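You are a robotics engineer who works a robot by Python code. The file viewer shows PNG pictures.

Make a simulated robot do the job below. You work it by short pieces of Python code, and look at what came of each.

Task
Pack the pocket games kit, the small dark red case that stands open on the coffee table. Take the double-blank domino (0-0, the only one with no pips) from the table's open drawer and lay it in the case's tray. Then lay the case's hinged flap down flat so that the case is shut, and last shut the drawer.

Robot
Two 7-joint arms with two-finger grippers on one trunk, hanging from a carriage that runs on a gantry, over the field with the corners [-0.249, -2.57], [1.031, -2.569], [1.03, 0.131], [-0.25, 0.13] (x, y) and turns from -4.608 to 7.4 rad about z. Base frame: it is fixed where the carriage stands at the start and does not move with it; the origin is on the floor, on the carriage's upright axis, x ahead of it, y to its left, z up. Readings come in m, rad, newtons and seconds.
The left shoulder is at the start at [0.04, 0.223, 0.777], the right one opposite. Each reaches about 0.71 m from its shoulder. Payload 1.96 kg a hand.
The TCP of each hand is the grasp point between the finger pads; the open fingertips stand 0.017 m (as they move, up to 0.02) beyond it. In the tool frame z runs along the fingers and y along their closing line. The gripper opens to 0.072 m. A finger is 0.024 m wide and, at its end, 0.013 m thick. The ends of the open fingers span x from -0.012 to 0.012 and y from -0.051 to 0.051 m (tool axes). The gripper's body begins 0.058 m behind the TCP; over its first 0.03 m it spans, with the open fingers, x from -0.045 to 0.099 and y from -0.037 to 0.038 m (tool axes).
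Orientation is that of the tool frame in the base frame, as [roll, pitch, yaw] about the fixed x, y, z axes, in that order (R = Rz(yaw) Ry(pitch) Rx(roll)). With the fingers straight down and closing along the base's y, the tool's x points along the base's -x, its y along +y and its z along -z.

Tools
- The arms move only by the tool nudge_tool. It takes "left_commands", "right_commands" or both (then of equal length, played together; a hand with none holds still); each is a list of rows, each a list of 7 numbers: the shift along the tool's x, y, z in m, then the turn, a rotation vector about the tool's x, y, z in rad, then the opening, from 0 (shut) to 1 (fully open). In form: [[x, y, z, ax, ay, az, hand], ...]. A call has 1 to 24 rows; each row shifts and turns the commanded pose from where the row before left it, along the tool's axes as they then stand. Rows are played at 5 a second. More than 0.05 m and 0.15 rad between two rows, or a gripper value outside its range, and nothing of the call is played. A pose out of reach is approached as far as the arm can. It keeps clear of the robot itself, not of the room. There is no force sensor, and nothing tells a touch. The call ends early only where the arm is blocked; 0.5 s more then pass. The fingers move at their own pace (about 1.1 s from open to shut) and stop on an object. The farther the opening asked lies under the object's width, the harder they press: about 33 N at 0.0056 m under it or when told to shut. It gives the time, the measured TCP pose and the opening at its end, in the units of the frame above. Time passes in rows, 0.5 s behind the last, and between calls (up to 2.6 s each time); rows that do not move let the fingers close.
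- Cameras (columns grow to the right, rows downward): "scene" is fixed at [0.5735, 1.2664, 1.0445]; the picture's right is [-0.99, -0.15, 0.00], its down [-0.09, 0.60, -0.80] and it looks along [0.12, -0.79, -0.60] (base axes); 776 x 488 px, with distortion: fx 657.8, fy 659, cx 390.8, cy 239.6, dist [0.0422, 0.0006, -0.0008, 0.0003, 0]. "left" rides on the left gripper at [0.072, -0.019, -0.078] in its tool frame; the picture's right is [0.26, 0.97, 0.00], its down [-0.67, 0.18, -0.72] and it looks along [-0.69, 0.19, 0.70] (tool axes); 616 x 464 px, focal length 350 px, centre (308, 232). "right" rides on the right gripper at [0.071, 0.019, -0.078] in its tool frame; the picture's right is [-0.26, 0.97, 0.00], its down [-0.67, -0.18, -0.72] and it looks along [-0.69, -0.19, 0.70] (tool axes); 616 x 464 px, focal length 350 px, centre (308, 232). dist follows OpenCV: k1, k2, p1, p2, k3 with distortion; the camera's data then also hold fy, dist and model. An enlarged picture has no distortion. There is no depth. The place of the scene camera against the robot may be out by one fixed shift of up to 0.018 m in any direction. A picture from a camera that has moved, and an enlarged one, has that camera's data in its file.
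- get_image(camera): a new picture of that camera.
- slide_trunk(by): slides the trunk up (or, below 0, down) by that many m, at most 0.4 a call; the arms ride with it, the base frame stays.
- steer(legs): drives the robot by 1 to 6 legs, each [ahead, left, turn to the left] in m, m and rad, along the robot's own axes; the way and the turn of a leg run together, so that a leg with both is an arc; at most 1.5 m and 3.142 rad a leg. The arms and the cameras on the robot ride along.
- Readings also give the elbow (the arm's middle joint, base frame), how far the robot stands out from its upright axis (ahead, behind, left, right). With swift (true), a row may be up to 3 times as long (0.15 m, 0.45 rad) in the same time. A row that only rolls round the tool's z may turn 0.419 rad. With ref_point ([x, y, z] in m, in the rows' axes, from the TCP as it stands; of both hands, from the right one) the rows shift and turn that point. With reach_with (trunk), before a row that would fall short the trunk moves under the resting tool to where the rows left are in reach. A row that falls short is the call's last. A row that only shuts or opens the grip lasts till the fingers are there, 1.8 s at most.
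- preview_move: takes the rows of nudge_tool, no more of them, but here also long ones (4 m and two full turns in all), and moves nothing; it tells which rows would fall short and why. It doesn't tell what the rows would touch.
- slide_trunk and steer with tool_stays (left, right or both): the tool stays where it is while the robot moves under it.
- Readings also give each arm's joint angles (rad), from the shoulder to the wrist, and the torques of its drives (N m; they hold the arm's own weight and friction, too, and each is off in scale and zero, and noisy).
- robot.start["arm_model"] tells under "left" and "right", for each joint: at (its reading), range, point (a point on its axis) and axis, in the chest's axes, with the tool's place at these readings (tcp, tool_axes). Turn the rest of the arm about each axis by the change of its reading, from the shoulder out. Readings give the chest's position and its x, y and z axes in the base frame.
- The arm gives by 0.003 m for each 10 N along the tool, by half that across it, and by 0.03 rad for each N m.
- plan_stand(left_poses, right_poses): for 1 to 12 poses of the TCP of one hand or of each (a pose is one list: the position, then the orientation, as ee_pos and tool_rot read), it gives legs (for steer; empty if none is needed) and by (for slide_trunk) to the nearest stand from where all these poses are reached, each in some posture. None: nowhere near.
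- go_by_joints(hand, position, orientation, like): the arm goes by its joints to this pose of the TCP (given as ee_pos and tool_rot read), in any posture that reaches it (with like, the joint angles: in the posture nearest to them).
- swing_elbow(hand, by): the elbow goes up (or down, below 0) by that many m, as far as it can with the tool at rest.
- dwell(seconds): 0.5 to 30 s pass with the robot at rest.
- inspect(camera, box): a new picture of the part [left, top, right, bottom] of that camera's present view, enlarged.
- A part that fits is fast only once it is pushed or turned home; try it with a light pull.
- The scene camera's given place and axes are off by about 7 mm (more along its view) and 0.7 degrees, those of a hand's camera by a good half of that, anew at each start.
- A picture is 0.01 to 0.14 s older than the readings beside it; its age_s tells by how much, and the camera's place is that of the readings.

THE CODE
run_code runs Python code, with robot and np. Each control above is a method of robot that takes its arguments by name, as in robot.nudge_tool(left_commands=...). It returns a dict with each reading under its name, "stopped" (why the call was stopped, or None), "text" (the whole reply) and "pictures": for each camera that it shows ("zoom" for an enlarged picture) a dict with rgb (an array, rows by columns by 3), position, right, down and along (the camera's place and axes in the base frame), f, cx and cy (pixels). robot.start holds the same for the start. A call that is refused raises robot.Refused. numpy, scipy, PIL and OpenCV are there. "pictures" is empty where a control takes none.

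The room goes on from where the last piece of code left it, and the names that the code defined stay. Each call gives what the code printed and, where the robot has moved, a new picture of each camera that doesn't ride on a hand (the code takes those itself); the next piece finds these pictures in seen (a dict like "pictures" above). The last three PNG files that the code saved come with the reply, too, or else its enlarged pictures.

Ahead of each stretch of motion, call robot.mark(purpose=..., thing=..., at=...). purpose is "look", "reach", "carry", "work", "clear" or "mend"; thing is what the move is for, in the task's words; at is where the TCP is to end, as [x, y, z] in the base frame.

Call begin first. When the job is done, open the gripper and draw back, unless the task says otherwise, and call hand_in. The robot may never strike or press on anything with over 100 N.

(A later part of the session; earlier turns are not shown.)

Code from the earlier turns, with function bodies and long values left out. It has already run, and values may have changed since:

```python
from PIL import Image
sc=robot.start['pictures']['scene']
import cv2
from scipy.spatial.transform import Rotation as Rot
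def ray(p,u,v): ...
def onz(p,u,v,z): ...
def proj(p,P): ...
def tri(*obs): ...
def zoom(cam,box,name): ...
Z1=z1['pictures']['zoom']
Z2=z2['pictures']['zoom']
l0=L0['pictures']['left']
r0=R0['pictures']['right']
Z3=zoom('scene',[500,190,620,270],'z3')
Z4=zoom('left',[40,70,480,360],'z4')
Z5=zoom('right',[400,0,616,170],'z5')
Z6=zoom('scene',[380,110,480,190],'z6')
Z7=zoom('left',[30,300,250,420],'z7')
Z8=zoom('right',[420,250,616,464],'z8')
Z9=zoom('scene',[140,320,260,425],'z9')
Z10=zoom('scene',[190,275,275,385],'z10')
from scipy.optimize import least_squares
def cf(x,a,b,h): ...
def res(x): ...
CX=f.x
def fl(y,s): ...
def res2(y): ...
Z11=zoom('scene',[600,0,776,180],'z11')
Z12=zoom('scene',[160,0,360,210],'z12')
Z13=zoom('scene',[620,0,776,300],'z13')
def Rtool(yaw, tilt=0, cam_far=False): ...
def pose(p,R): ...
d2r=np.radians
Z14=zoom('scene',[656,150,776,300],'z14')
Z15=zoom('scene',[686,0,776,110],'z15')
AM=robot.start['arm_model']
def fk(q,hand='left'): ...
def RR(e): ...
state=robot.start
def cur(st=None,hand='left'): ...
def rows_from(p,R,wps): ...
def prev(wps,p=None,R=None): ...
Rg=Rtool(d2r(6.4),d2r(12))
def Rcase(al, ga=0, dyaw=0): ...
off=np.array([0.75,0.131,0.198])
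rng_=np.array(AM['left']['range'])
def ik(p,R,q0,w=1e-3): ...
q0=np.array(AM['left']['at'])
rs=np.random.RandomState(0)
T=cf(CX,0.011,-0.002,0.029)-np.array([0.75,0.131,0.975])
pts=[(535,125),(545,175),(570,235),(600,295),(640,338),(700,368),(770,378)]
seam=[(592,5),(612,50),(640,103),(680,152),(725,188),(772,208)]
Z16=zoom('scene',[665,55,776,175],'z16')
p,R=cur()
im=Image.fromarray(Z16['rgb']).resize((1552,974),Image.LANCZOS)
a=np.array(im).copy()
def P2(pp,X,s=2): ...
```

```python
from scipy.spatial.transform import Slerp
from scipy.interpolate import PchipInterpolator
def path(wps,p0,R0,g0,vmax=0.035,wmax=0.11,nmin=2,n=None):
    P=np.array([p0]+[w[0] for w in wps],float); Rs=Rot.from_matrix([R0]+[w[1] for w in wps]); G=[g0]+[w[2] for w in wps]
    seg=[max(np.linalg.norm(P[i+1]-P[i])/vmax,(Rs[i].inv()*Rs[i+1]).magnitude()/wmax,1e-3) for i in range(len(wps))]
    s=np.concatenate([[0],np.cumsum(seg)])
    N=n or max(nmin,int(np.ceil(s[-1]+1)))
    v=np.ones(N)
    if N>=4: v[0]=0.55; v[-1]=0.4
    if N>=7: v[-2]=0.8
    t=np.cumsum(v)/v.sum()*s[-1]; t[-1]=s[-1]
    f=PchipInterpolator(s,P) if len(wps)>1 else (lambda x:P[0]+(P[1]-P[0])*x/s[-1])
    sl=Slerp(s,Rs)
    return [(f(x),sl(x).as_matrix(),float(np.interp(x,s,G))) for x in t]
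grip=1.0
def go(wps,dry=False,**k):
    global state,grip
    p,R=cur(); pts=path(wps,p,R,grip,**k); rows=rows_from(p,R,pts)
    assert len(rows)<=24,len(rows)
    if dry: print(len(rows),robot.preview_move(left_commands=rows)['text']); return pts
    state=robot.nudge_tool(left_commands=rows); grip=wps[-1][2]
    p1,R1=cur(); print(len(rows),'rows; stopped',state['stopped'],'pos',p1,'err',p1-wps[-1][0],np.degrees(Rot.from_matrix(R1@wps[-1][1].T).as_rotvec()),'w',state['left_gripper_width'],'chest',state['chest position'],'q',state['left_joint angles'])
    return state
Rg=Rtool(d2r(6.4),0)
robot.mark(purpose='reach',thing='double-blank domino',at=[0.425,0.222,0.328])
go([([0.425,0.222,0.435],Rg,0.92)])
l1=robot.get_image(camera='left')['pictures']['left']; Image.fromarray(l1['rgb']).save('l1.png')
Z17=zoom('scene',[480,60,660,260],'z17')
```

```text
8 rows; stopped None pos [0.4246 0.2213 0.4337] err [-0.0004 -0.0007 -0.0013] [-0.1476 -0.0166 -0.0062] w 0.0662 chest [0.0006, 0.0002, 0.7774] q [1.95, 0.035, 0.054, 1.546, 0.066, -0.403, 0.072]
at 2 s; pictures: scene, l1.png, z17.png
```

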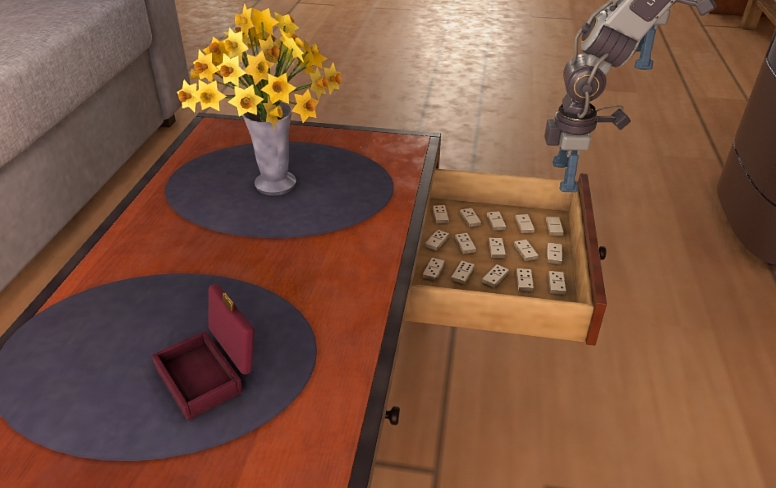

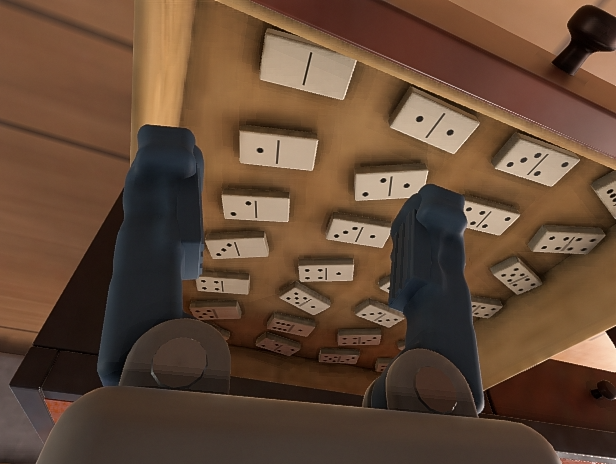

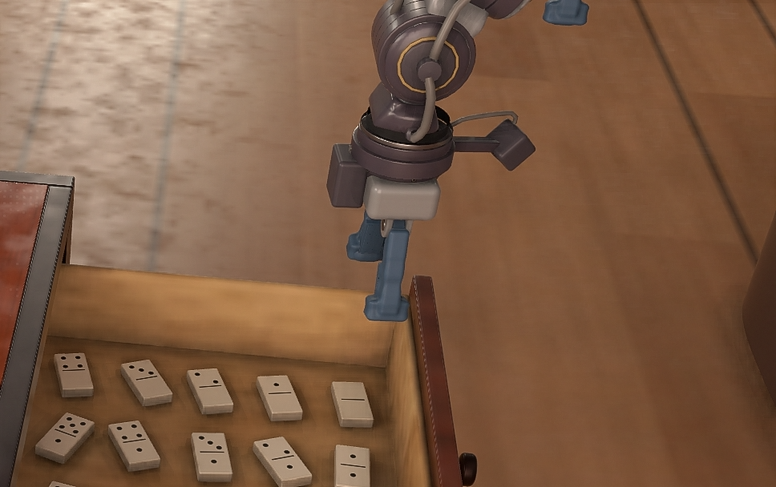

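```python
S1=state
Z18=zoom('left',[220,10,500,220],'z18')
Z19=zoom('scene',[520,100,640,200],'z19')
Z20=zoom('left',[440,0,616,190],'z20')
```

```text
at 2 s; pictures: z18.png, z19.png, z20.png
```

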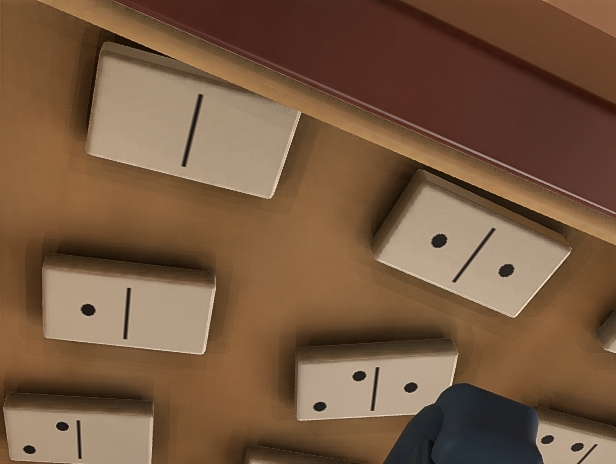

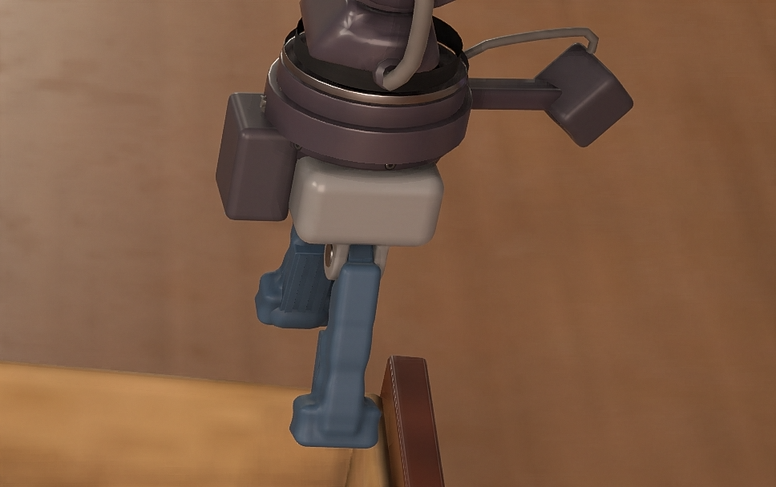

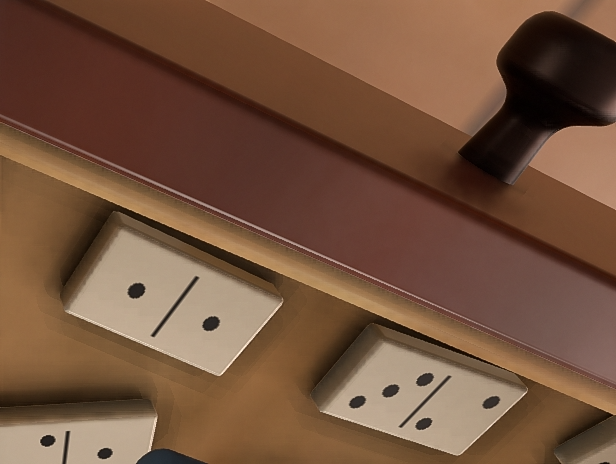

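```python
def tag(p,cam,st=None):
    p['cam']=cam; return p
for p in (sc,Z1,Z2,Z3,Z6,Z9,Z10,Z11,Z12,Z13,Z14,Z15,Z16,Z17,Z19): tag(p,0)
for p in (l0,l1,Z4,Z7,Z18,Z20): tag(p,1)
for p in (r0,Z5,Z8): tag(p,2)
def corr(p,E):
    e=E[p['cam']]; A=np.array([p['right'],p['down'],p['along']]).T
    q=dict(p); q['position']=np.array(p['position'])+A@e[:3]; B=A@Rot.from_rotvec(e[3:]).as_matrix()
    q['right'],q['down'],q['along']=B.T; return q
PTS={
'10':[(Z3,167,171),(Z5,285,360),(Z18,88,310)],
'21s':[(Z3,201,376),(Z5,574,276),(Z4,307,225),(Z18,411,387)],
'21a':[(Z3,141,322),(Z5,495,330),(Z4,278,235),(Z18,320,406)],
'21b':[(Z3,194,339),(Z5,522,291),(Z4,287,222),(Z18,359,376)],
'11a':[(Z3,359,349),(Z18,439,241),(Z5,550,170)],
'11b':[(Z3,359,396),(Z18,506,270),(Z20,211,323)],
'bl+':[(Z3,330,207),(Z18,184,166),(Z5,331,238)],
'bl-':[(Z3,387,209),(Z18,201,95)],
'32a':[(Z1,487,286),(Z20,358,402)],'32b':[(Z1,512,322),(Z20,491,402)],
'tc':[(Z6,454,140),(Z7,66,168),(l1,9,386)],
'wc':[(Z6,387,161),(Z7,121,194),(l1,44,400)],
'fr':[(Z1,578,24),(Z5,175,212),(Z4,27,125)],
}
pa,Ra=cur(robot.start); pb,Rb=cur(S1)
KN=[(Z16,418,460,pa+Ra@[0,0.0495,0.017],0.0015),(Z19,334,446,pb+Rb@[0,0.0465,0.0178],0.0015),
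    (Z16,368,345,pa+Ra@[0,-0.037,0.017],0.0015)]
FLAT=['10','21s','21a','21b','11a','11b','bl+','bl-','32a','32b']
def BA(PTS,KN,verbose=True):
    names=list(PTS); X0=np.array([tri(*PTS[n])[0] for n in names])
    sig=np.array([[0.004,0.004,0.008]+[d2r(0.5)]*3,[0.0025]*3+[d2r(0.3)]*3,[0.0025]*3+[d2r(0.3)]*3])
    def r(x):
        E=x[:18].reshape(3,6); X=x[18:].reshape(-1,3); out=[(E/sig).ravel()]
        for n,P in zip(names,X):
            for p,u,v in PTS[n]:
                q=corr(p,E); dist=np.linalg.norm(P-q['position'])
                s=np.hypot(1.0,0.0005*p['f']/dist)*(1 if n in FLAT else 2)
                out.append((proj(q,P)-[u,v])/s)
        for p,u,v,P,s in KN:
            q=corr(p,E); out.append((proj(q,P)-[u,v])*np.linalg.norm(P-q['position'])/p['f']/s)
        zz=np.array([X[names.index(n)][2] for n in FLAT]); out.append((zz-zz.mean())/0.0004)
        return np.concatenate(out)
    s=least_squares(r,np.concatenate([np.zeros(18),X0.ravel()]),x_scale=0.001)
    C=np.linalg.inv(s.jac.T@s.jac); sd=np.sqrt(np.diag(C))
    E=s.x[:18].reshape(3,6); X=dict(zip(names,s.x[18:].reshape(-1,3)))
    if verbose:
        print('cost',s.cost,len(s.fun)); print(E[:,:3]*1000,np.degrees(E[:,3:]))
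        for i,n in enumerate(names): print(n,X[n],sd[18+3*i:21+3*i])
    return E,X
E,X=BA(PTS,KN)
zt=np.mean([X[n][2] for n in FLAT]); q=corr(Z18,E)
print('blank',[onz(q,u,v,zt) for u,v in((104,52),(87,153),(273,198))])
q=corr(Z3,E); c=np.array([onz(q,u,v,zt) for u,v in ((305,164),(385,165),(411,258),(328,257))]);print(c,c.mean(0))
# thickness
for u0,v0,u1,v1 in ((370,255,369,278),(358,427,357,448)):
    a=onz(q,u0,v0,zt); o,d=ray(q,u1,v1); t=(a[1]-o[1])/d[1]; print('bottom',o+t*d)
a=np.array(Image.fromarray(l1['rgb']).resize((1232,928),Image.LANCZOS)).copy()
for qq,col in((l1,(255,0,0)),(corr(l1,E),(0,255,0))):
  for sy in (-1,1):
    for x in (-0.012,0.012):
        for y in (0.0331,0.048):
            cv2.circle(a,P2(qq,pb+Rb@[x,sy*y,0.0175]),3,col,-1)
Image.fromarray(a).save('g.png')
```

```text
cost 9.926573151390695 112
[[ 0.9044  0.9492 -3.4312]
 [ 1.9528 -1.8655  3.169 ]
 [-0.2092 -0.9291 -2.7842]] [[-0.015  -0.1894 -0.2213]
 [-0.3498 -0.4775  0.0213]
 [ 0.0741  0.1379 -0.0487]]
10 [0.4846 0.2118 0.3149] [0.0012 0.0018 0.0017]
21s [0.4748 0.3154 0.3149] [0.0012 0.0018 0.0017]
21a [0.4923 0.2921 0.3149] [0.0012 0.0018 0.0017]
21b [0.4767 0.2978 0.3149] [0.0012 0.0018 0.0017]
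11a [0.4288 0.2948 0.3149] [0.0011 0.0017 0.0016]
11b [0.4293 0.3175 0.3149] [0.0011 0.0018 0.0016]
bl+ [0.4349 0.2229 0.3149] [0.0011 0.0017 0.0016]
bl- [0.4174 0.2208 0.3148] [0.0011 0.0018 0.0017]
32a [0.4349 0.3701 0.3148] [0.0012 0.0019 0.0017]
32b [0.4213 0.4035 0.3148] [0.0012 0.0019 0.0017]
tc [0.6602 0.0934 0.4198] [0.0021 0.0023 0.002 ]
wc [0.68   0.1127 0.4205] [0.0022 0.0023 0.002 ]
fr [0.375  0.1461 0.3845] [0.0013 0.0019 0.0019]
blank [array([0.4169, 0.1964, 0.3149]), array([0.4407, 0.199 , 0.3149]), array([0.4343, 0.2476, 0.3149])]
[[0.4419 0.2006 0.3149]
 [0.4171 0.1971 0.3149]
 [0.4113 0.2459 0.3149]
 [0.4362 0.2495 0.3149]] [0.4266 0.2233 0.3149]
bottom [0.4225 0.2464 0.3062]
bottom [0.4293 0.3319 0.3071]
at 2 s; pictures: g.png
```

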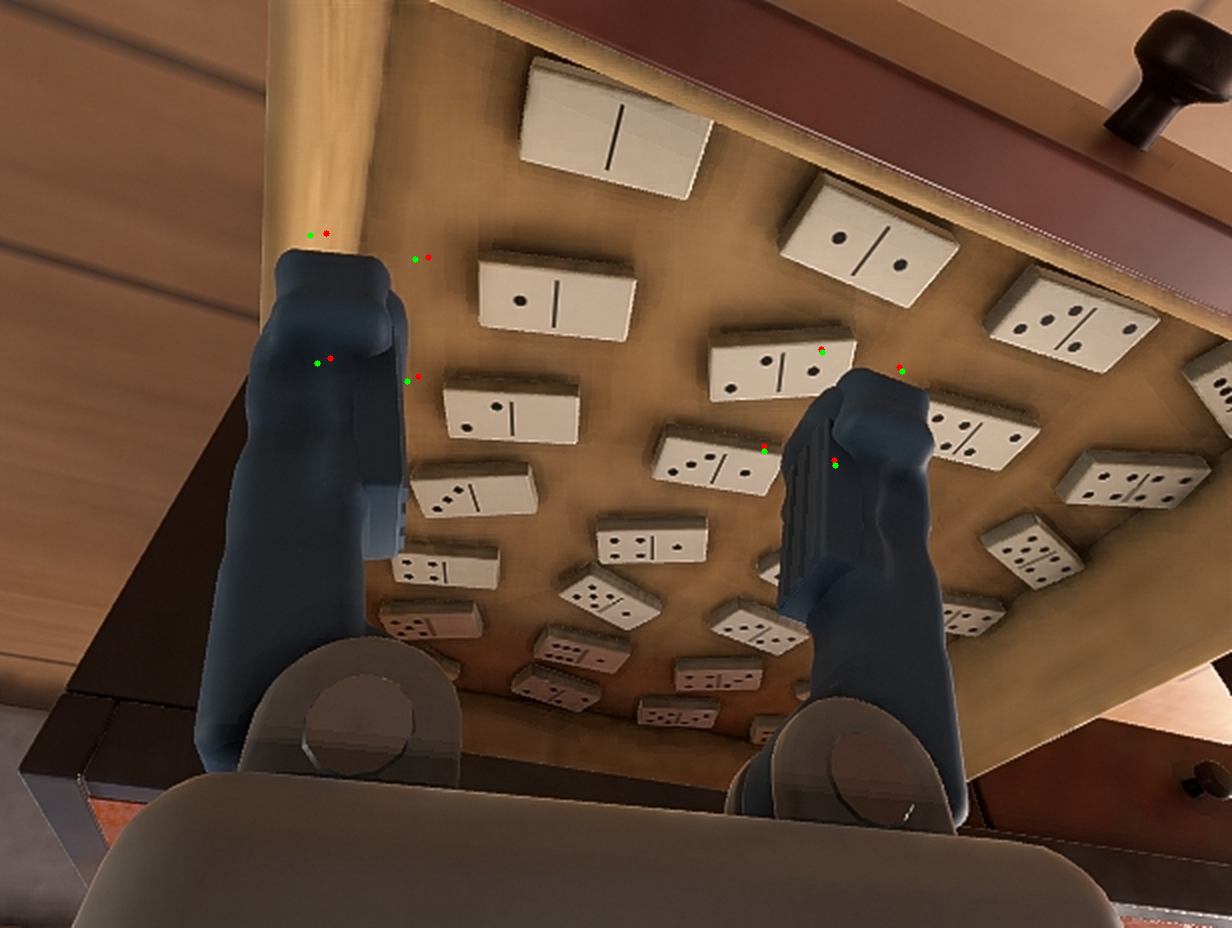

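```python
Rg=Rtool(d2r(7),0)
robot.mark(purpose='reach',thing='double-blank domino',at=[0.4265,0.2222,0.327])
go([([0.4265,0.2222,0.39],Rg,0.92),([0.4265,0.2222,0.3272],Rg,0.92)],vmax=0.022)
S2=state
l2=tag(robot.get_image(camera='left')['pictures']['left'],1); Image.fromarray(l2['rgb']).save('l2.png')
Z21=tag(zoom('scene',[505,175,625,255],'z21'),0)
```

```text
6 rows; stopped None pos [0.428  0.222  0.3271] err [ 0.0015 -0.0002 -0.0001] [-0.0406  0.0528 -0.2051] w 0.0662 chest [0.0007, 0.0001, 0.7774] q [1.552, 0.026, 0.052, 1.166, 0.054, -0.386, 0.073]
at 4 s; pictures: scene, l2.png, z21.png
```

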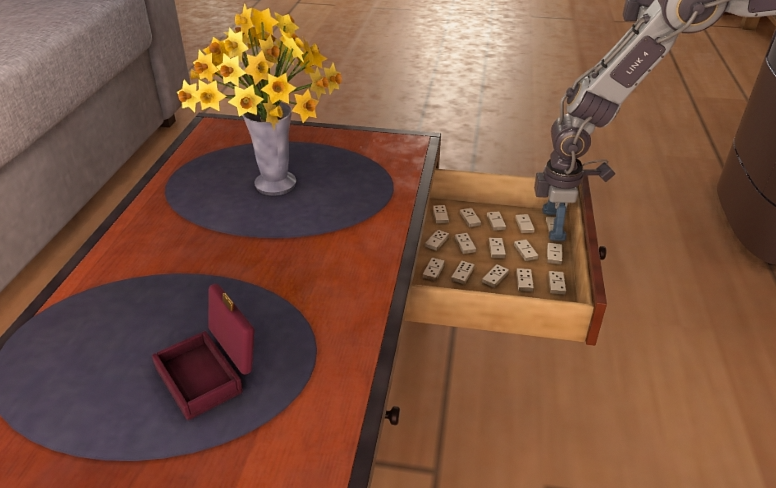

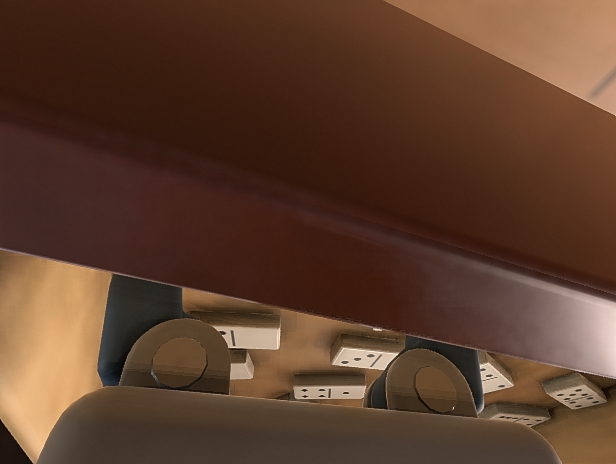

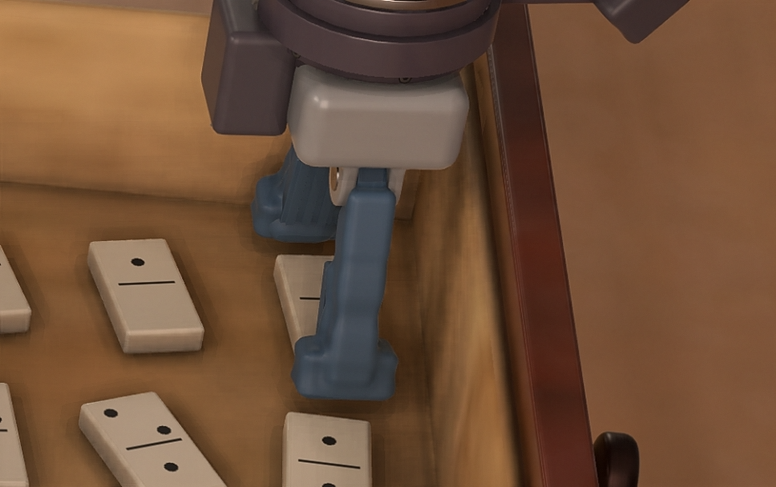

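```python
pc,Rc=cur(S2); q=corr(Z21,E)
print('near outer',proj(q,pc+Rc@[0,0.0465,0.0178]),'far inner',proj(q,pc+Rc@[0,-0.034,0.0178]))
print('10 pip',proj(q,X['10']),'11a',proj(q,X['11a']))
q=corr(Z19,E);print('Z19 near outer',proj(q,pb+Rb@[0,0.0465,0.0178]),'far inner',proj(q,pb+Rb@[0,-0.034,0.0178]))
q=corr(Z16,E);print('Z16 near outer',proj(q,pa+Ra@[0,0.0495,0.017]),'far inner',proj(q,pa+Ra@[0,-0.037,0.017]))
Z22=tag(zoom('left',[170,290,450,420],'z22'),1)
q=corr(Z22,E)
for n in ('10','21s','21a','21b'): print(n,proj(q,X[n]))
```

```text
near outer [343.2492 403.3782] far inner [302.8718 249.5784]
10 pip [137.1191 262.1857] 11a [328.0035 439.9821]
Z19 near outer [334.5713 450.2123] far inner [299.2216 332.7219]
Z16 near outer [417.2961 459.6627] far inner [370.5195 344.7727]
10 [138.8542  66.8424]
21s [607.1785 147.8725]
21a [475.3351 164.5629]
21b [535.2857 135.8278]
at 4 s; pictures: z22.png
```

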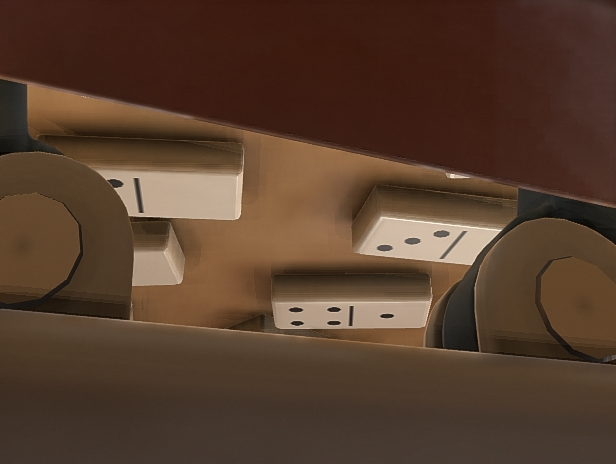

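```python
def g2(u,v): return (l1,(u+0.5)/2-0.5,(v+0.5)/2-0.5)
PTS.update({'20':[(Z22,113,183),(Z18,62,426),(Z1,346,138)],
'31a':[(Z22,384,249),g2(674,472),(Z1,330,199)],'31c':[(Z22,441,234),g2(710,457),(Z1,352,211)],
'41s':[(Z22,387,316),g2(677,547),(Z1,264,209)]})
FLAT+=['20','31a','31c','41s']
KN.append((Z21,345,399,pc+Rc@[0,0.0465,0.0178],0.0015))
E,X=BA(PTS,KN)
```

```text
cost 17.36265102665874 142
[[ 0.175   0.4954 -3.6693]
 [ 2.4774 -2.2201  3.8494]
 [ 0.4152 -1.1184 -2.7315]] [[-0.0527 -0.1638 -0.2249]
 [-0.4507 -0.4473  0.1408]
 [ 0.0802  0.1551 -0.0118]]
10 [0.4847 0.2125 0.315 ] [0.001  0.0017 0.0014]
21s [0.4749 0.3161 0.315 ] [0.0009 0.0017 0.0014]
21a [0.4924 0.2928 0.315 ] [0.001  0.0017 0.0015]
21b [0.4768 0.2985 0.315 ] [0.0009 0.0017 0.0014]
11a [0.4289 0.2955 0.315 ] [0.0009 0.0017 0.0014]
11b [0.4295 0.3182 0.315 ] [0.0009 0.0017 0.0014]
bl+ [0.4349 0.2237 0.315 ] [0.0009 0.0017 0.0014]
bl- [0.4175 0.2216 0.3149] [0.0009 0.0017 0.0014]
32a [0.4351 0.3708 0.3149] [0.001  0.0018 0.0014]
32b [0.4216 0.4042 0.3149] [0.001  0.0018 0.0015]
tc [0.6602 0.0939 0.4193] [0.0018 0.0022 0.0018]
wc [0.6801 0.1131 0.42  ] [0.0019 0.0022 0.0018]
fr [0.3752 0.147  0.3841] [0.0012 0.0018 0.0018]
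20 [0.5318 0.2168 0.3149] [0.0011 0.0017 0.0014]
31a [0.5403 0.2925 0.3149] [0.0012 0.0017 0.0014]
31c [0.5259 0.3023 0.3149] [0.0011 0.0017 0.0014]
41s [0.5844 0.3144 0.3152] [0.0013 0.0017 0.0014]
at 4 s; pictures: none, as the robot has not moved
```

```python
robot.mark(purpose='reach',thing='double-blank domino',at=[0.427,0.2225,0.3255])
state=robot.nudge_tool(left_commands=[[0.001,0.0005,0.0016,0,0,0,0.82],[0,0,0,0,0,0,0.58]]); grip=0.58
print(state['text'])
S3=state
Z23=tag(zoom('scene',[505,175,625,255],'z23'),0)
```

```text
time_s: 5.4
left_ee_pos: [0.4268, 0.2232, 0.3268]
left_tool_rot: [-3.141, -0.001, -3.023]
left_gripper_width: 0.0499
left_joint angles: [1.548, 0.028, 0.051, 1.168, 0.052, -0.38, 0.072]
left_joint torques: [15.13, 0.33, 1.03, -2.8, 0.04, -0.11, -0.04]
left_elbow: [0.3021, 0.2252, 0.7421]
right_ee_pos: [0.308, 0.0426, 0.5917]
right_tool_rot: [3.141, 0.001, -3.14]
right_gripper_width: 0.072
right_joint angles: [2.18, -0.168, 1.147, 1.709, 0.958, -0.525, 0.34]
right_joint torques: [7.65, 3.94, 5.09, -3.53, 0.06, 0.0, -0.03]
right_elbow: [0.2532, -0.1534, 0.914]
left joints allow a turn about the tool's z of: [4.712, -4.538]
trunk travel left (down, up): [-0.1, 0.74]
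robot x, y, heading: [-0.0005, 0.0001, 0.002]
stands out: [0.474, 0.094, 0.277, 0.281]
chest position: [0.0007, 0.0001, 0.7774]
chest axes: [[1.0, 0.0, 0.0], [0.0, 1.0, 0.0], [0.0, 0.0, 1.0]]
at 5 s; pictures: scene, z23.png
```

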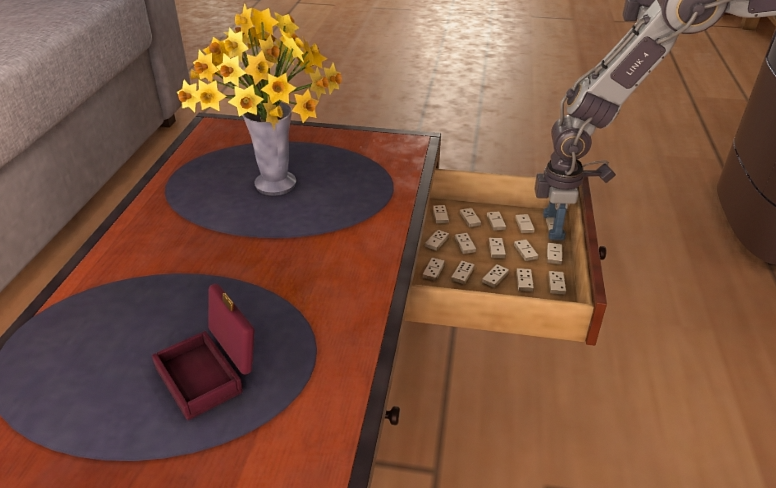

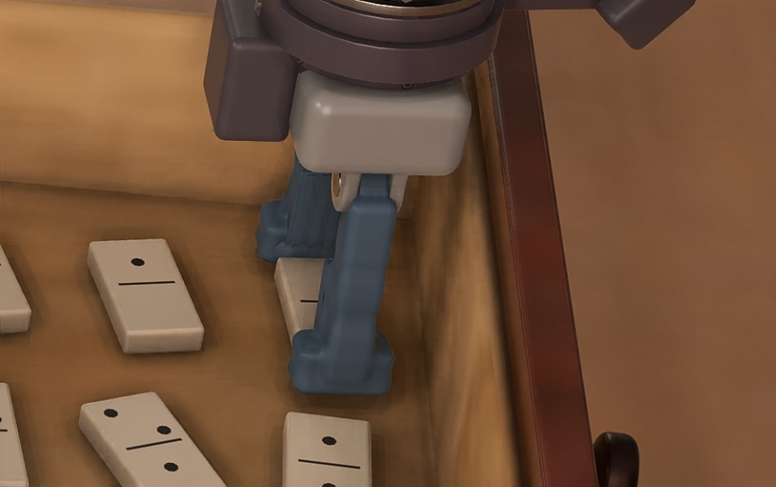

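```python
robot.mark(purpose='carry',thing='double-blank domino',at=[0.427,0.223,0.552])
state=robot.slide_trunk(by=0.225); print(state['text'])
S4=state
l3=tag(robot.get_image(camera='left')['pictures']['left'],1); Image.fromarray(l3['rgb']).save('l3.png')
Z24=tag(zoom('scene',[656,40,776,190],'z24'),0)
```

```text
time_s: 8.8
left_ee_pos: [0.4275, 0.2224, 0.552]
left_tool_rot: [-3.141, -0.001, -3.023]
left_gripper_width: 0.0499
left_joint angles: [1.552, 0.023, 0.042, 1.173, 0.044, -0.379, 0.08]
left_joint torques: [15.27, 0.48, 1.09, -2.98, 0.04, -0.18, -0.05]
left_elbow: [0.2989, 0.2251, 0.9698]
right_ee_pos: [0.3081, 0.0414, 0.8155]
right_tool_rot: [3.141, 0.001, -3.14]
right_gripper_width: 0.072
right_joint angles: [2.183, -0.168, 1.145, 1.709, 0.955, -0.527, 0.34]
right_joint torques: [7.96, 3.77, 5.06, -3.81, 0.1, -0.04, -0.07]
right_elbow: [0.2522, -0.1551, 1.1412]
trunk travel left (down, up): [-0.325, 0.515]
robot x, y, heading: [-0.0005, 0.0001, 0.002]
stands out: [0.473, 0.094, 0.276, 0.281]
chest position: [0.0001, -0.0001, 1.0014]
chest axes: [[1.0, 0.0, 0.0], [0.0, 1.0, 0.0], [0.0, 0.0, 1.0]]
at 9 s; pictures: scene, l3.png, z24.png
```

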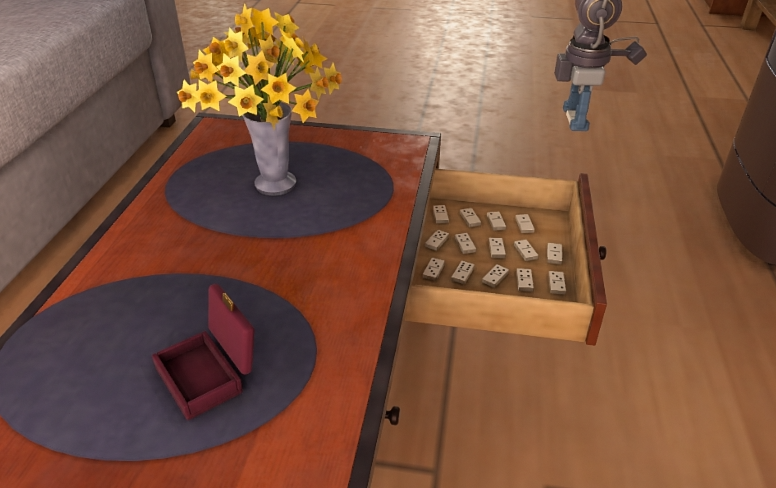

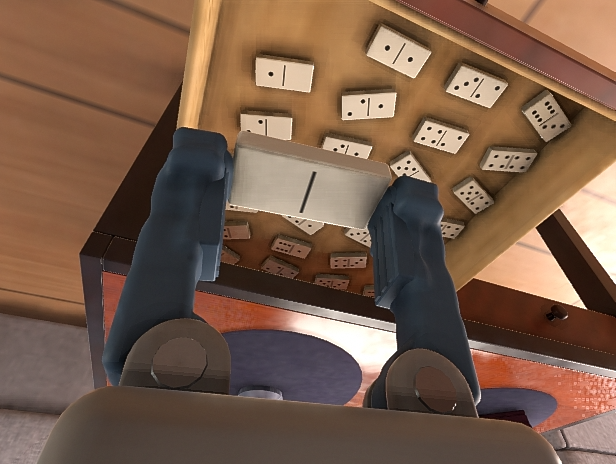

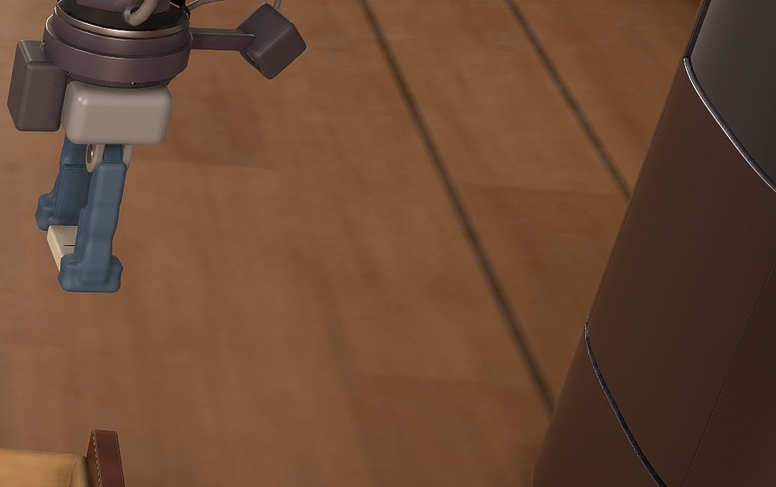

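```python
Cst=np.array([0.64,0.129]); hd=d2r(-15); zc=0.82
def torel(W,R):
    Rz=Rot.from_euler('z',-hd).as_matrix()
    return Rz@(np.array(W)-[Cst[0],Cst[1],zc])+[0,0,1.0014], Rz@R
Rp=Rtool(CX[2],0)
p1,R1=torel([0.887,0.771,0.56],Rp); p2,R2=torel([0.887,0.771,0.449],Rp); print(p1,p2)
wps=[([0.33,0.52,0.66],Rtool(d2r(33),0),grip),(p1,R1,grip)]
go(wps,dry=True,vmax=0.04)
print(prev(wps+[(p2,R2,grip)]))
q=np.array(state['left_joint angles'])
for pp,Rr,_ in path(wps+[(p2,R2,grip)],*cur(),grip):
    q,e=ik(pp-[0,0,1.0014],Rr,q)
el=Rot.from_euler('z',hd).apply(fk(q)[2][3])+[Cst[0],Cst[1],zc]; print(q,e,el)
Z25=tag(zoom('left',[150,100,470,300],'z25'),1)
```

```text
[0.0724 0.6841 0.7414] [0.0724 0.6841 0.6304]
18 every row is in reach
every row is in reach
[ 2.4125  1.4809 -0.8054  0.9205  0.0454 -0.7167 -0.4851] 1.9270617972095327e-05 [0.82   0.5819 0.8098]
at 9 s; pictures: scene, z25.png
```

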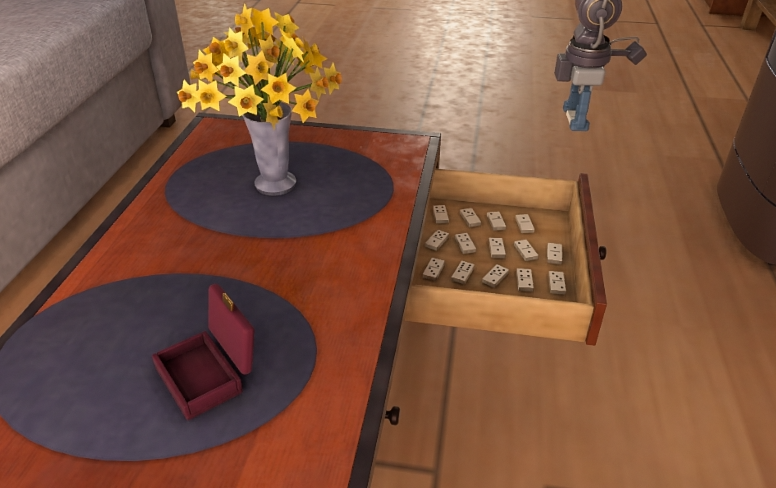

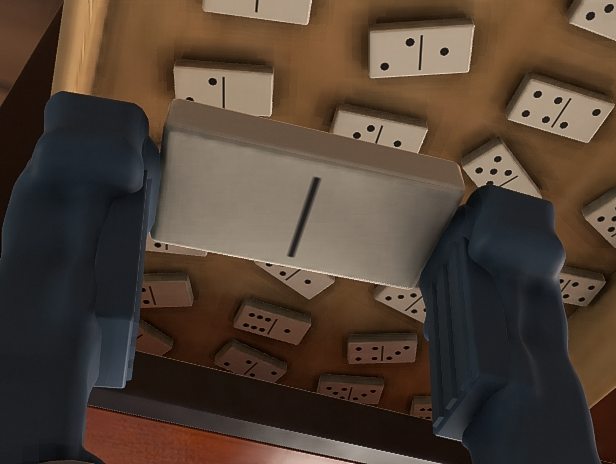

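```python
robot.mark(purpose='carry',thing='double-blank domino',at=[0.887,0.771,0.56])
go(wps,vmax=0.04)
def leg_to(x,y,h):
    x0,y0,h0=state['robot x, y, heading']; w=h-h0
    d=Rot.from_euler('z',-h0).apply([x-x0,y-y0,0])[:2]
    if abs(w)>1e-4:
        V=np.array([[np.sin(w)/w,-(1-np.cos(w))/w],[(1-np.cos(w))/w,np.sin(w)/w]]); d=np.linalg.solve(V,d)
    return [float(d[0]),float(d[1]),float(w)]
lg=leg_to(0.20,0.05,hd); print(lg)
state=robot.steer(legs=[lg]); print(state['text'])
```

```text
18 rows; stopped None pos [0.0698 0.6834 0.7413] err [-0.0026 -0.0007 -0.0001] [-0.0518 -0.2073  0.1362] w 0.0499 chest [0.0001, -0.0001, 1.0015] q [2.751, 1.121, -1.445, 1.197, -0.394, -0.764, -0.178]
[0.19290584632106914, 0.0756705134402594, -0.2637993877991494]
time_s: 15.0
left_ee_pos: [0.4464, 0.6892, 0.7429]
left_tool_rot: [-3.137, 0.004, -2.349]
left_gripper_width: 0.0499
left_joint angles: [2.749, 1.117, -1.443, 1.201, -0.394, -0.763, -0.178]
left_joint torques: [1.46, -13.35, -0.45, -4.37, 0.14, -0.19, -0.04]
left_elbow: [0.3985, 0.4839, 1.0813]
right_ee_pos: [0.5095, 0.0095, 0.8157]
right_tool_rot: [3.141, 0.0, 2.878]
right_gripper_width: 0.072
right_joint angles: [2.185, -0.168, 1.147, 1.71, 0.956, -0.529, 0.342]
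right_joint torques: [7.59, 3.8, 4.87, -3.73, 0.02, -0.08, -0.07]
right_elbow: [0.4018, -0.1661, 1.1359]
trunk travel left (down, up): [-0.324, 0.516]
robot x, y, heading: [0.1977, 0.0526, -0.261]
stands out: [0.354, 0.094, 0.729, 0.281]
chest position: [0.2018, 0.0501, 0.9994]
chest axes: [[0.9654, -0.2608, 0.0005], [0.2608, 0.9654, 0.0001], [-0.0005, 0.0, 1.0]]
at 15 s; pictures: scene
```

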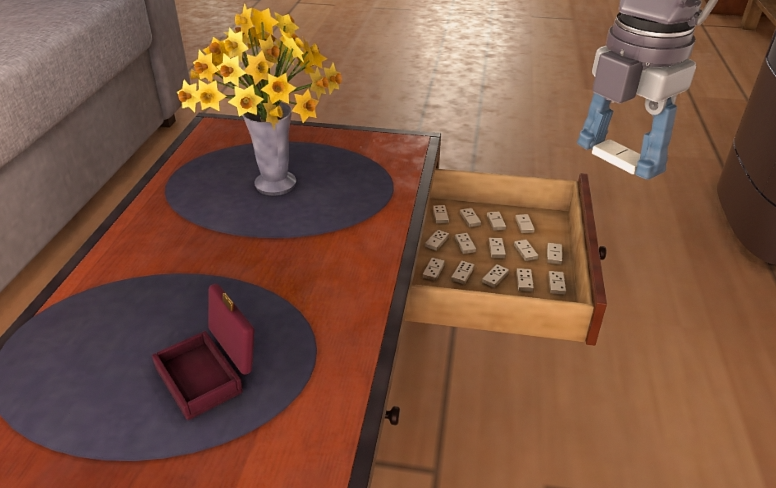

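```python
S5=state
Z26=tag(zoom('scene',[560,80,700,200],'z26'),0)
l4=tag(robot.get_image(camera='left')['pictures']['left'],1); Image.fromarray(l4['rgb']).save('l4.png')
robot.mark(purpose='carry',thing='double-blank domino',at=[0.887,0.771,0.74])
lg=leg_to(0.638,0.128,state['robot x, y, heading'][2]); print(lg)
state=robot.steer(legs=[lg]); print(state['text'])
S6=state
l5=tag(robot.get_image(camera='left')['pictures']['left'],1); Image.fromarray(l5['rgb']).save('l5.png')
```

```text
[0.40593137236081794, 0.18646439588635394, 0.0]
time_s: 17.8
left_ee_pos: [0.8844, 0.7629, 0.7416]
left_tool_rot: [-3.139, 0.001, -2.347]
left_gripper_width: 0.0499
left_joint angles: [2.749, 1.117, -1.443, 1.203, -0.394, -0.763, -0.178]
left_joint torques: [2.5, -13.48, -0.64, -4.33, -0.04, 0.0, -0.06]
left_elbow: [0.8367, 0.5558, 1.0822]
right_ee_pos: [0.9485, 0.0831, 0.8159]
right_tool_rot: [-3.14, 0.0, 2.879]
right_gripper_width: 0.072
right_joint angles: [2.185, -0.168, 1.147, 1.71, 0.956, -0.529, 0.342]
right_joint torques: [7.62, 4.08, 5.13, -3.16, 0.02, 0.07, 0.02]
right_elbow: [0.8472, -0.0911, 1.1388]
trunk travel left (down, up): [-0.324, 0.516]
robot x, y, heading: [0.6402, 0.1196, -0.261]
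stands out: [0.353, 0.094, 0.729, 0.282]
chest position: [0.64, 0.1224, 1.0007]
chest axes: [[0.9658, -0.2593, -0.0003], [0.2593, 0.9658, -0.0004], [0.0004, 0.0003, 1.0]]
at 18 s; pictures: scene, z26.png, l4.png, l5.png
```

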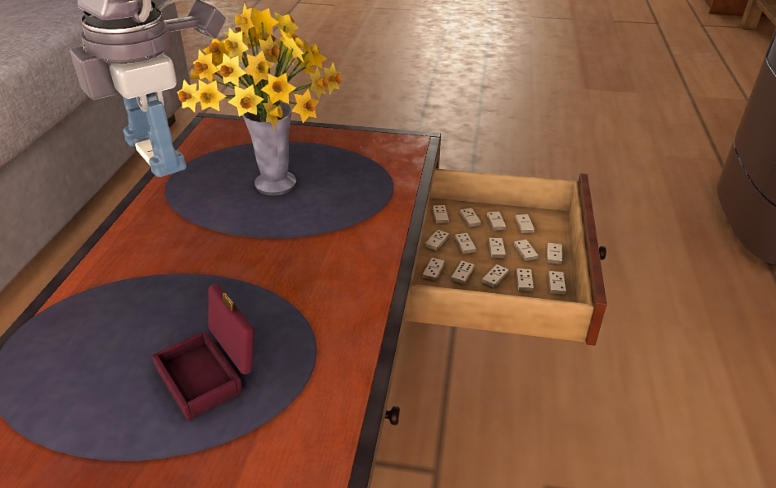

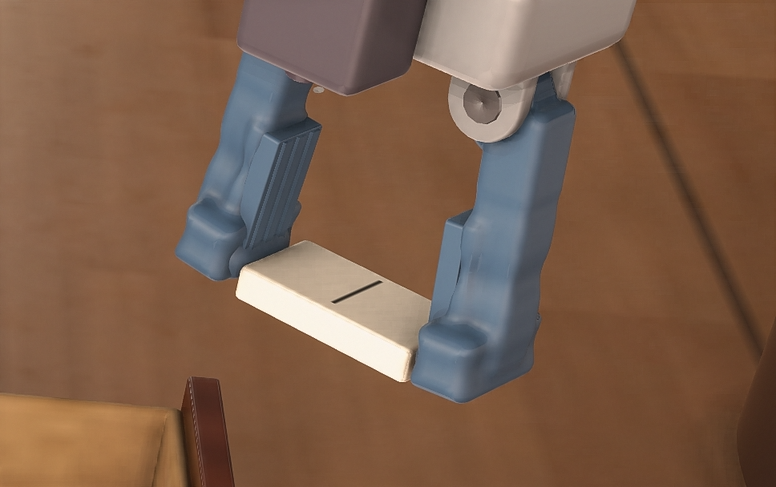

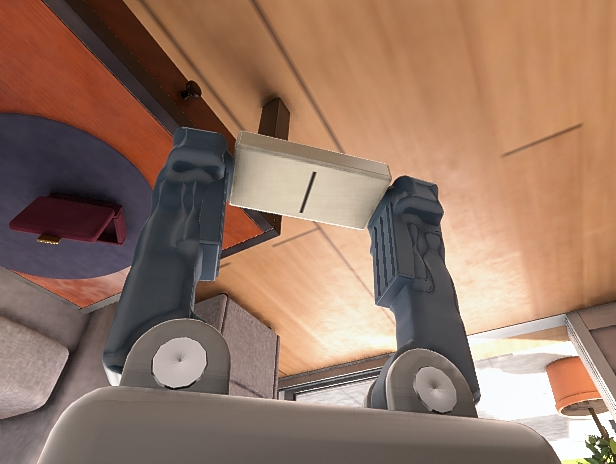

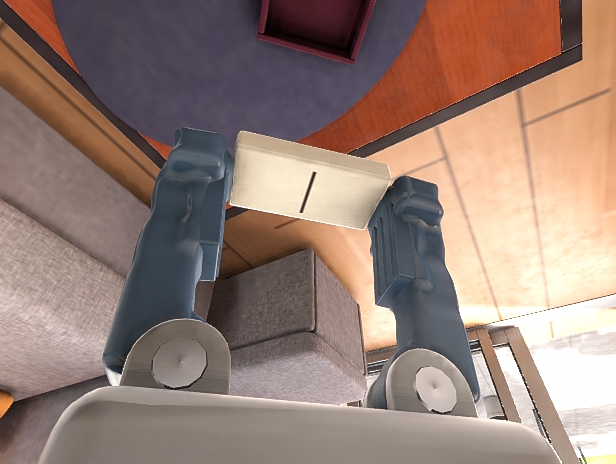

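```python
Z27=tag(zoom('left',[240,0,400,100],'z27'),1)
robot.mark(purpose='carry',thing='double-blank domino',at=[0.885,0.763,0.562])
state=robot.slide_trunk(by=-0.18); print(state['text'])
S7=state
l6=tag(robot.get_image(camera='left')['pictures']['left'],1); Image.fromarray(l6['rgb']).save('l6.png')
Z28=tag(zoom('left',[180,0,460,160],'z28'),1)
```

```text
time_s: 20.4
left_ee_pos: [0.8854, 0.7621, 0.5632]
left_tool_rot: [-3.138, 0.005, -2.349]
left_gripper_width: 0.0499
left_joint angles: [2.745, 1.117, -1.445, 1.203, -0.401, -0.761, -0.173]
left_joint torques: [2.07, -12.72, -0.43, -4.78, 0.07, -0.15, -0.05]
left_elbow: [0.8387, 0.5555, 0.9044]
right_ee_pos: [0.9493, 0.0831, 0.6363]
right_tool_rot: [3.141, 0.0, 2.879]
right_gripper_width: 0.072
right_joint angles: [2.183, -0.168, 1.148, 1.709, 0.958, -0.527, 0.34]
right_joint torques: [7.3, 3.89, 5.12, -3.89, 0.03, 0.05, -0.05]
right_elbow: [0.8446, -0.091, 0.9564]
trunk travel left (down, up): [-0.144, 0.696]
robot x, y, heading: [0.6406, 0.1197, -0.261]
stands out: [0.354, 0.094, 0.729, 0.281]
chest position: [0.6417, 0.1216, 0.8205]
chest axes: [[0.9658, -0.2593, 0.0], [0.2593, 0.9658, -0.0001], [0.0001, 0.0001, 1.0]]
at 20 s; pictures: scene, z27.png, l6.png, z28.png
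```

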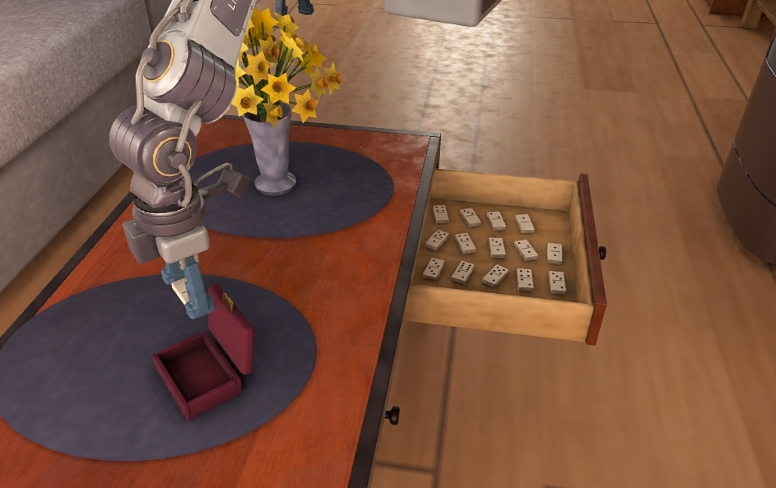

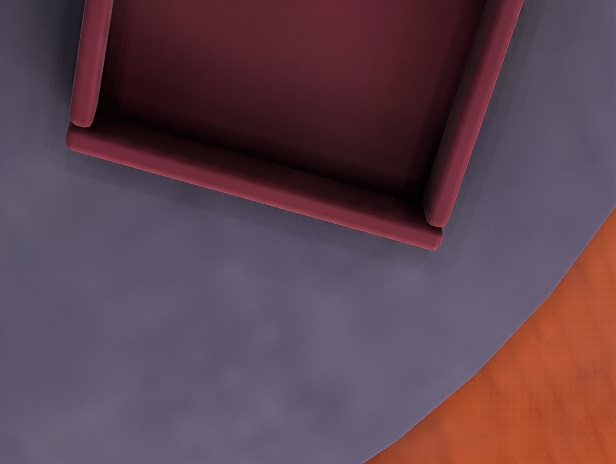

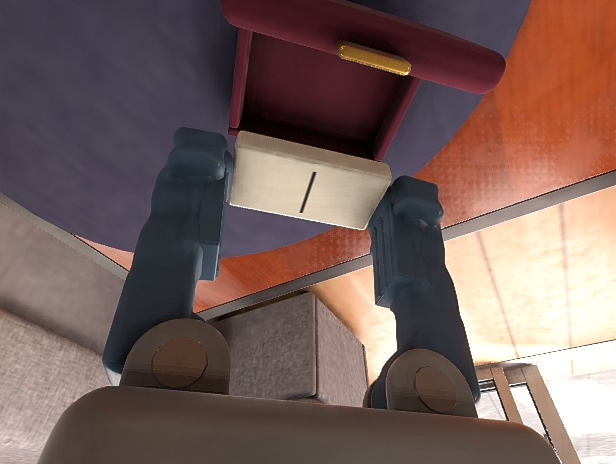

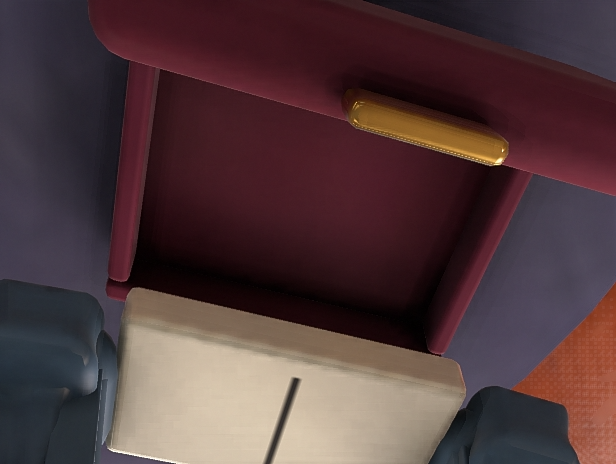

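```python
def T3(*obs): return tri(*[(corr(p,E),u,v) for p,u,v in obs])
wa=T3((Z27,81,123),(Z28,118,277),(Z9,193,151)); wb=T3((Z27,437,223),(Z28,438,349),(Z9,339,379))
print(wa,wb,T3((Z27,81,123),(Z28,118,277)),T3((Z27,437,223),(Z28,438,349)),T3((Z28,118,277),(Z9,193,151)),T3((Z28,438,349),(Z9,339,379)))
print(np.linalg.norm(wa[0]-wb[0]), np.degrees(np.arctan2(*(wb[0]-wa[0])[[1,0]]))-90)
ca=T3((Z28,356,116),(Z10,351,84)); cb=T3((Z28,502,156),(Z10,386,127)); print('clasp',ca,cb)
zr=(wa[0][2]+wb[0][2])/2
q=corr(Z9,E)
print('back ends',onz(q,392,64,zr),onz(q,545,281,zr))
print('back wall ends',onz(q,404,56,zr),onz(q,567,277,zr),'front wall ends',onz(q,175,159,zr),onz(q,322,402,zr))
q=corr(Z27,E); print('front outer',onz(q,68,148,zr-0.001),onz(q,438,249,zr-0.001))
q=corr(Z28,E); print('-b wall inner/outer',onz(q,149,120,zr),onz(q,124,120,zr-0.001),' +b',onz(q,470,255,zr),onz(q,489,260,zr-0.001))
# in-hand domino
p5,R5=cur(S5)
print('domino line ends in tool', [R5.T@(T3((Z26,u,v),(l4,uu,vv))[0]-p5) for u,v,uu,vv in ((333,302,301.5,212),(381,282,314.5,172))], T3((Z26,333,302),(l4,301.5,212)))
Z29=tag(zoom('scene',[140,240,280,425],'z29'),0)
Z30=tag(zoom('left',[200,0,520,170],'z30'),1)
```

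```text
(array([0.9378, 0.769 , 0.4544]), [0.002, 0.0013, 0.0008]) (array([0.8724, 0.8326, 0.4534]), [0.0025, 0.0013, 0.0017]) (array([0.9426, 0.7726, 0.442 ]), [0.0003, 0.0003]) (array([0.8743, 0.839 , 0.4421]), [0.0004, 0.0004]) (array([0.9373, 0.7681, 0.4539]), [0.0003, 0.0003]) (array([0.8719, 0.8313, 0.4527]), [0.0006, 0.0006])
0.09127597282864915 45.808513010318535
clasp (array([0.8558, 0.7358, 0.5318]), [0.0015, 0.0015]) (array([0.841 , 0.7501, 0.5317]), [0.0015, 0.0015])
back ends [0.8986 0.7297 0.4539] [0.8322 0.7951 0.4539]
back wall ends [0.8966 0.7264 0.4539] [0.8272 0.793  0.4539] front wall ends [0.941  0.7714 0.4539] [0.8719 0.8394 0.4539]
front outer [0.9457 0.7738 0.4529] [0.8762 0.841  0.4529]
-b wall inner/outer [0.9062 0.7406 0.4539] [0.9115 0.738  0.4529]  +b [0.8545 0.8079 0.4539] [0.8508 0.8122 0.4529]
domino line ends in tool [array([-0.0069,  0.0021,  0.0112]), array([0.0099, 0.0022, 0.0113])] (array([0.4498, 0.6955, 0.7317]), [0.0007, 0.0007])
at 20 s; pictures: z29.png, z30.png
```

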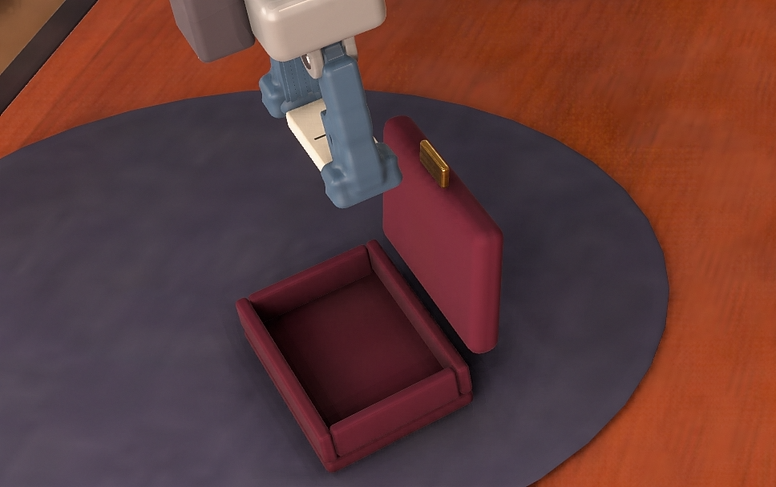

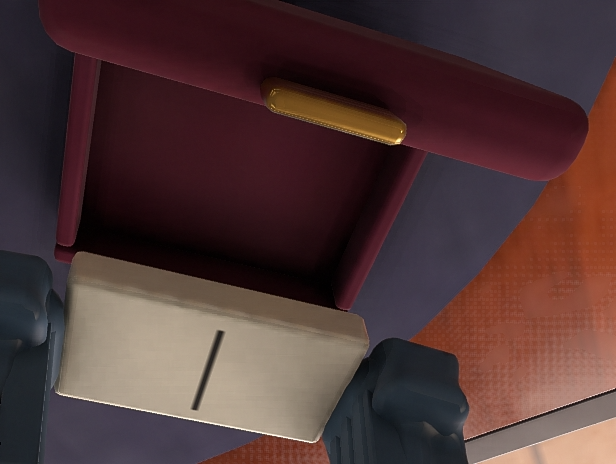

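```python
p7,R7=cur(S7)
q=corr(Z29,E); print('line end pred',proj(q,p7+R7@[-0.0072,0.001,0.0115]),'obs 315,138')
q=corr(Z30,E); print('line ends in tool (z=.0115)')
for u,v in ((194,409),(221,331)):
    o,d=ray(q,u,v); o=R7.T@(o-p7); d=R7.T@d; print(o+d*(0.0115-o[2])/d[2])
# case frame from triangulated rim
yawc=d2r(45.7); ea=np.array([np.cos(yawc),np.sin(yawc),0]); eb=np.array([-np.sin(yawc),np.cos(yawc),0])
Cc=np.array([0.8852,0.7818,0])
def ab(P): return np.array([(P-Cc)@ea,(P-Cc)@eb,P[2]])
def W(a,b,z): return Cc+a*ea+b*eb+[0,0,z]
for n,P in (('wa',wa[0]),('wb',wb[0]),('ca',ca[0]),('cb',cb[0])): print(n,ab(P))
q=corr(Z9,E)
for u,v in ((392,64),(545,281),(404,56),(567,277),(175,159),(322,402)): print(ab(onz(q,u,v,zr)))
def onplane(p,u,v,n,c):
    o,d=ray(p,u,v); return o+d*((c-(o-Cc)@n)/(d@n))
print('near side: wall bottom, base bottom',[ab(onplane(q,u,v,eb,0.0475)) for u,v in ((450,382),(455,404))])
print('far wall inner foot',[ab(onplane(q,u,v,eb,-0.0425)) for u,v in ((300,165),(400,116))])
print('back wall inner foot',[ab(onplane(q,u,v,ea,-0.0285)) for u,v in ((470,198),(430,140))])
q=corr(Z10,E)
print('flap +b side',[ab(onplane(q,u,v,eb,0.0465)) for u,v in ((436,436),(473,424),(481,236),(443,250),(450,440),(465,232))])
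print('flap inner face -b edge',[ab(onplane(q,u,v,eb,-0.047)) for u,v in ((282,60),(281,232))])
print('clasp',[ab(onplane(q,u,v,eb,0.011)) for u,v in ((380,158),(391,156),(381,132),(392,127))])
q=corr(Z30,E)
print('flap top inner edge',[ab(onz(q,u,v,0.520)) for u,v in ((100,60),(500,171),(40,15),(588,130))])
```

```text
line end pred [309.0476 148.4202] obs 315,138
line ends in tool (z=.0115)
[-0.0074  0.0015  0.0115]
[0.0099 0.0017 0.0115]
wa [ 0.0276 -0.0466  0.4544]
wb [0.0274 0.0447 0.4534]
ca [-0.0535 -0.0111  0.5318]
cb [-0.0535  0.0095  0.5317]
[-0.0279 -0.046   0.4539]
[-0.0275  0.0472  0.4539]
[-0.0317 -0.0469  0.4539]
[-0.0325  0.0493  0.4539]
[ 0.0315 -0.0472  0.4539]
[0.0319 0.0497 0.4539]
near side: wall bottom, base bottom [array([0.001 , 0.0475, 0.4363]), array([0.0011, 0.0475, 0.4279])]
far wall inner foot [array([ 0.0028, -0.0425,  0.4373]), array([-0.0258, -0.0425,  0.4382])]
back wall inner foot [array([-0.0285, -0.0044,  0.4377]), array([-0.0285, -0.0291,  0.4385])]
flap +b side [array([-0.0399,  0.0465,  0.4567]), array([-0.0504,  0.0465,  0.4544]), array([-0.0614,  0.0465,  0.5175]), array([-0.051 ,  0.0465,  0.5187]), array([-0.0434,  0.0465,  0.4528]), array([-0.0575,  0.0465,  0.5212])]
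flap inner face -b edge [array([-0.0493, -0.047 ,  0.5168]), array([-0.0385, -0.047 ,  0.4577])]
clasp [array([-0.0515,  0.011 ,  0.5231]), array([-0.0544,  0.011 ,  0.5222]), array([-0.0531,  0.011 ,  0.5314]), array([-0.0562,  0.011 ,  0.5314])]
flap top inner edge [array([-0.0473, -0.0383,  0.52  ]), array([-0.0473,  0.0328,  0.52  ]), array([-0.0512, -0.048 ,  0.52  ]), array([-0.0573,  0.0433,  0.52  ])]
at 20 s; pictures: none, as the robot has not moved
```

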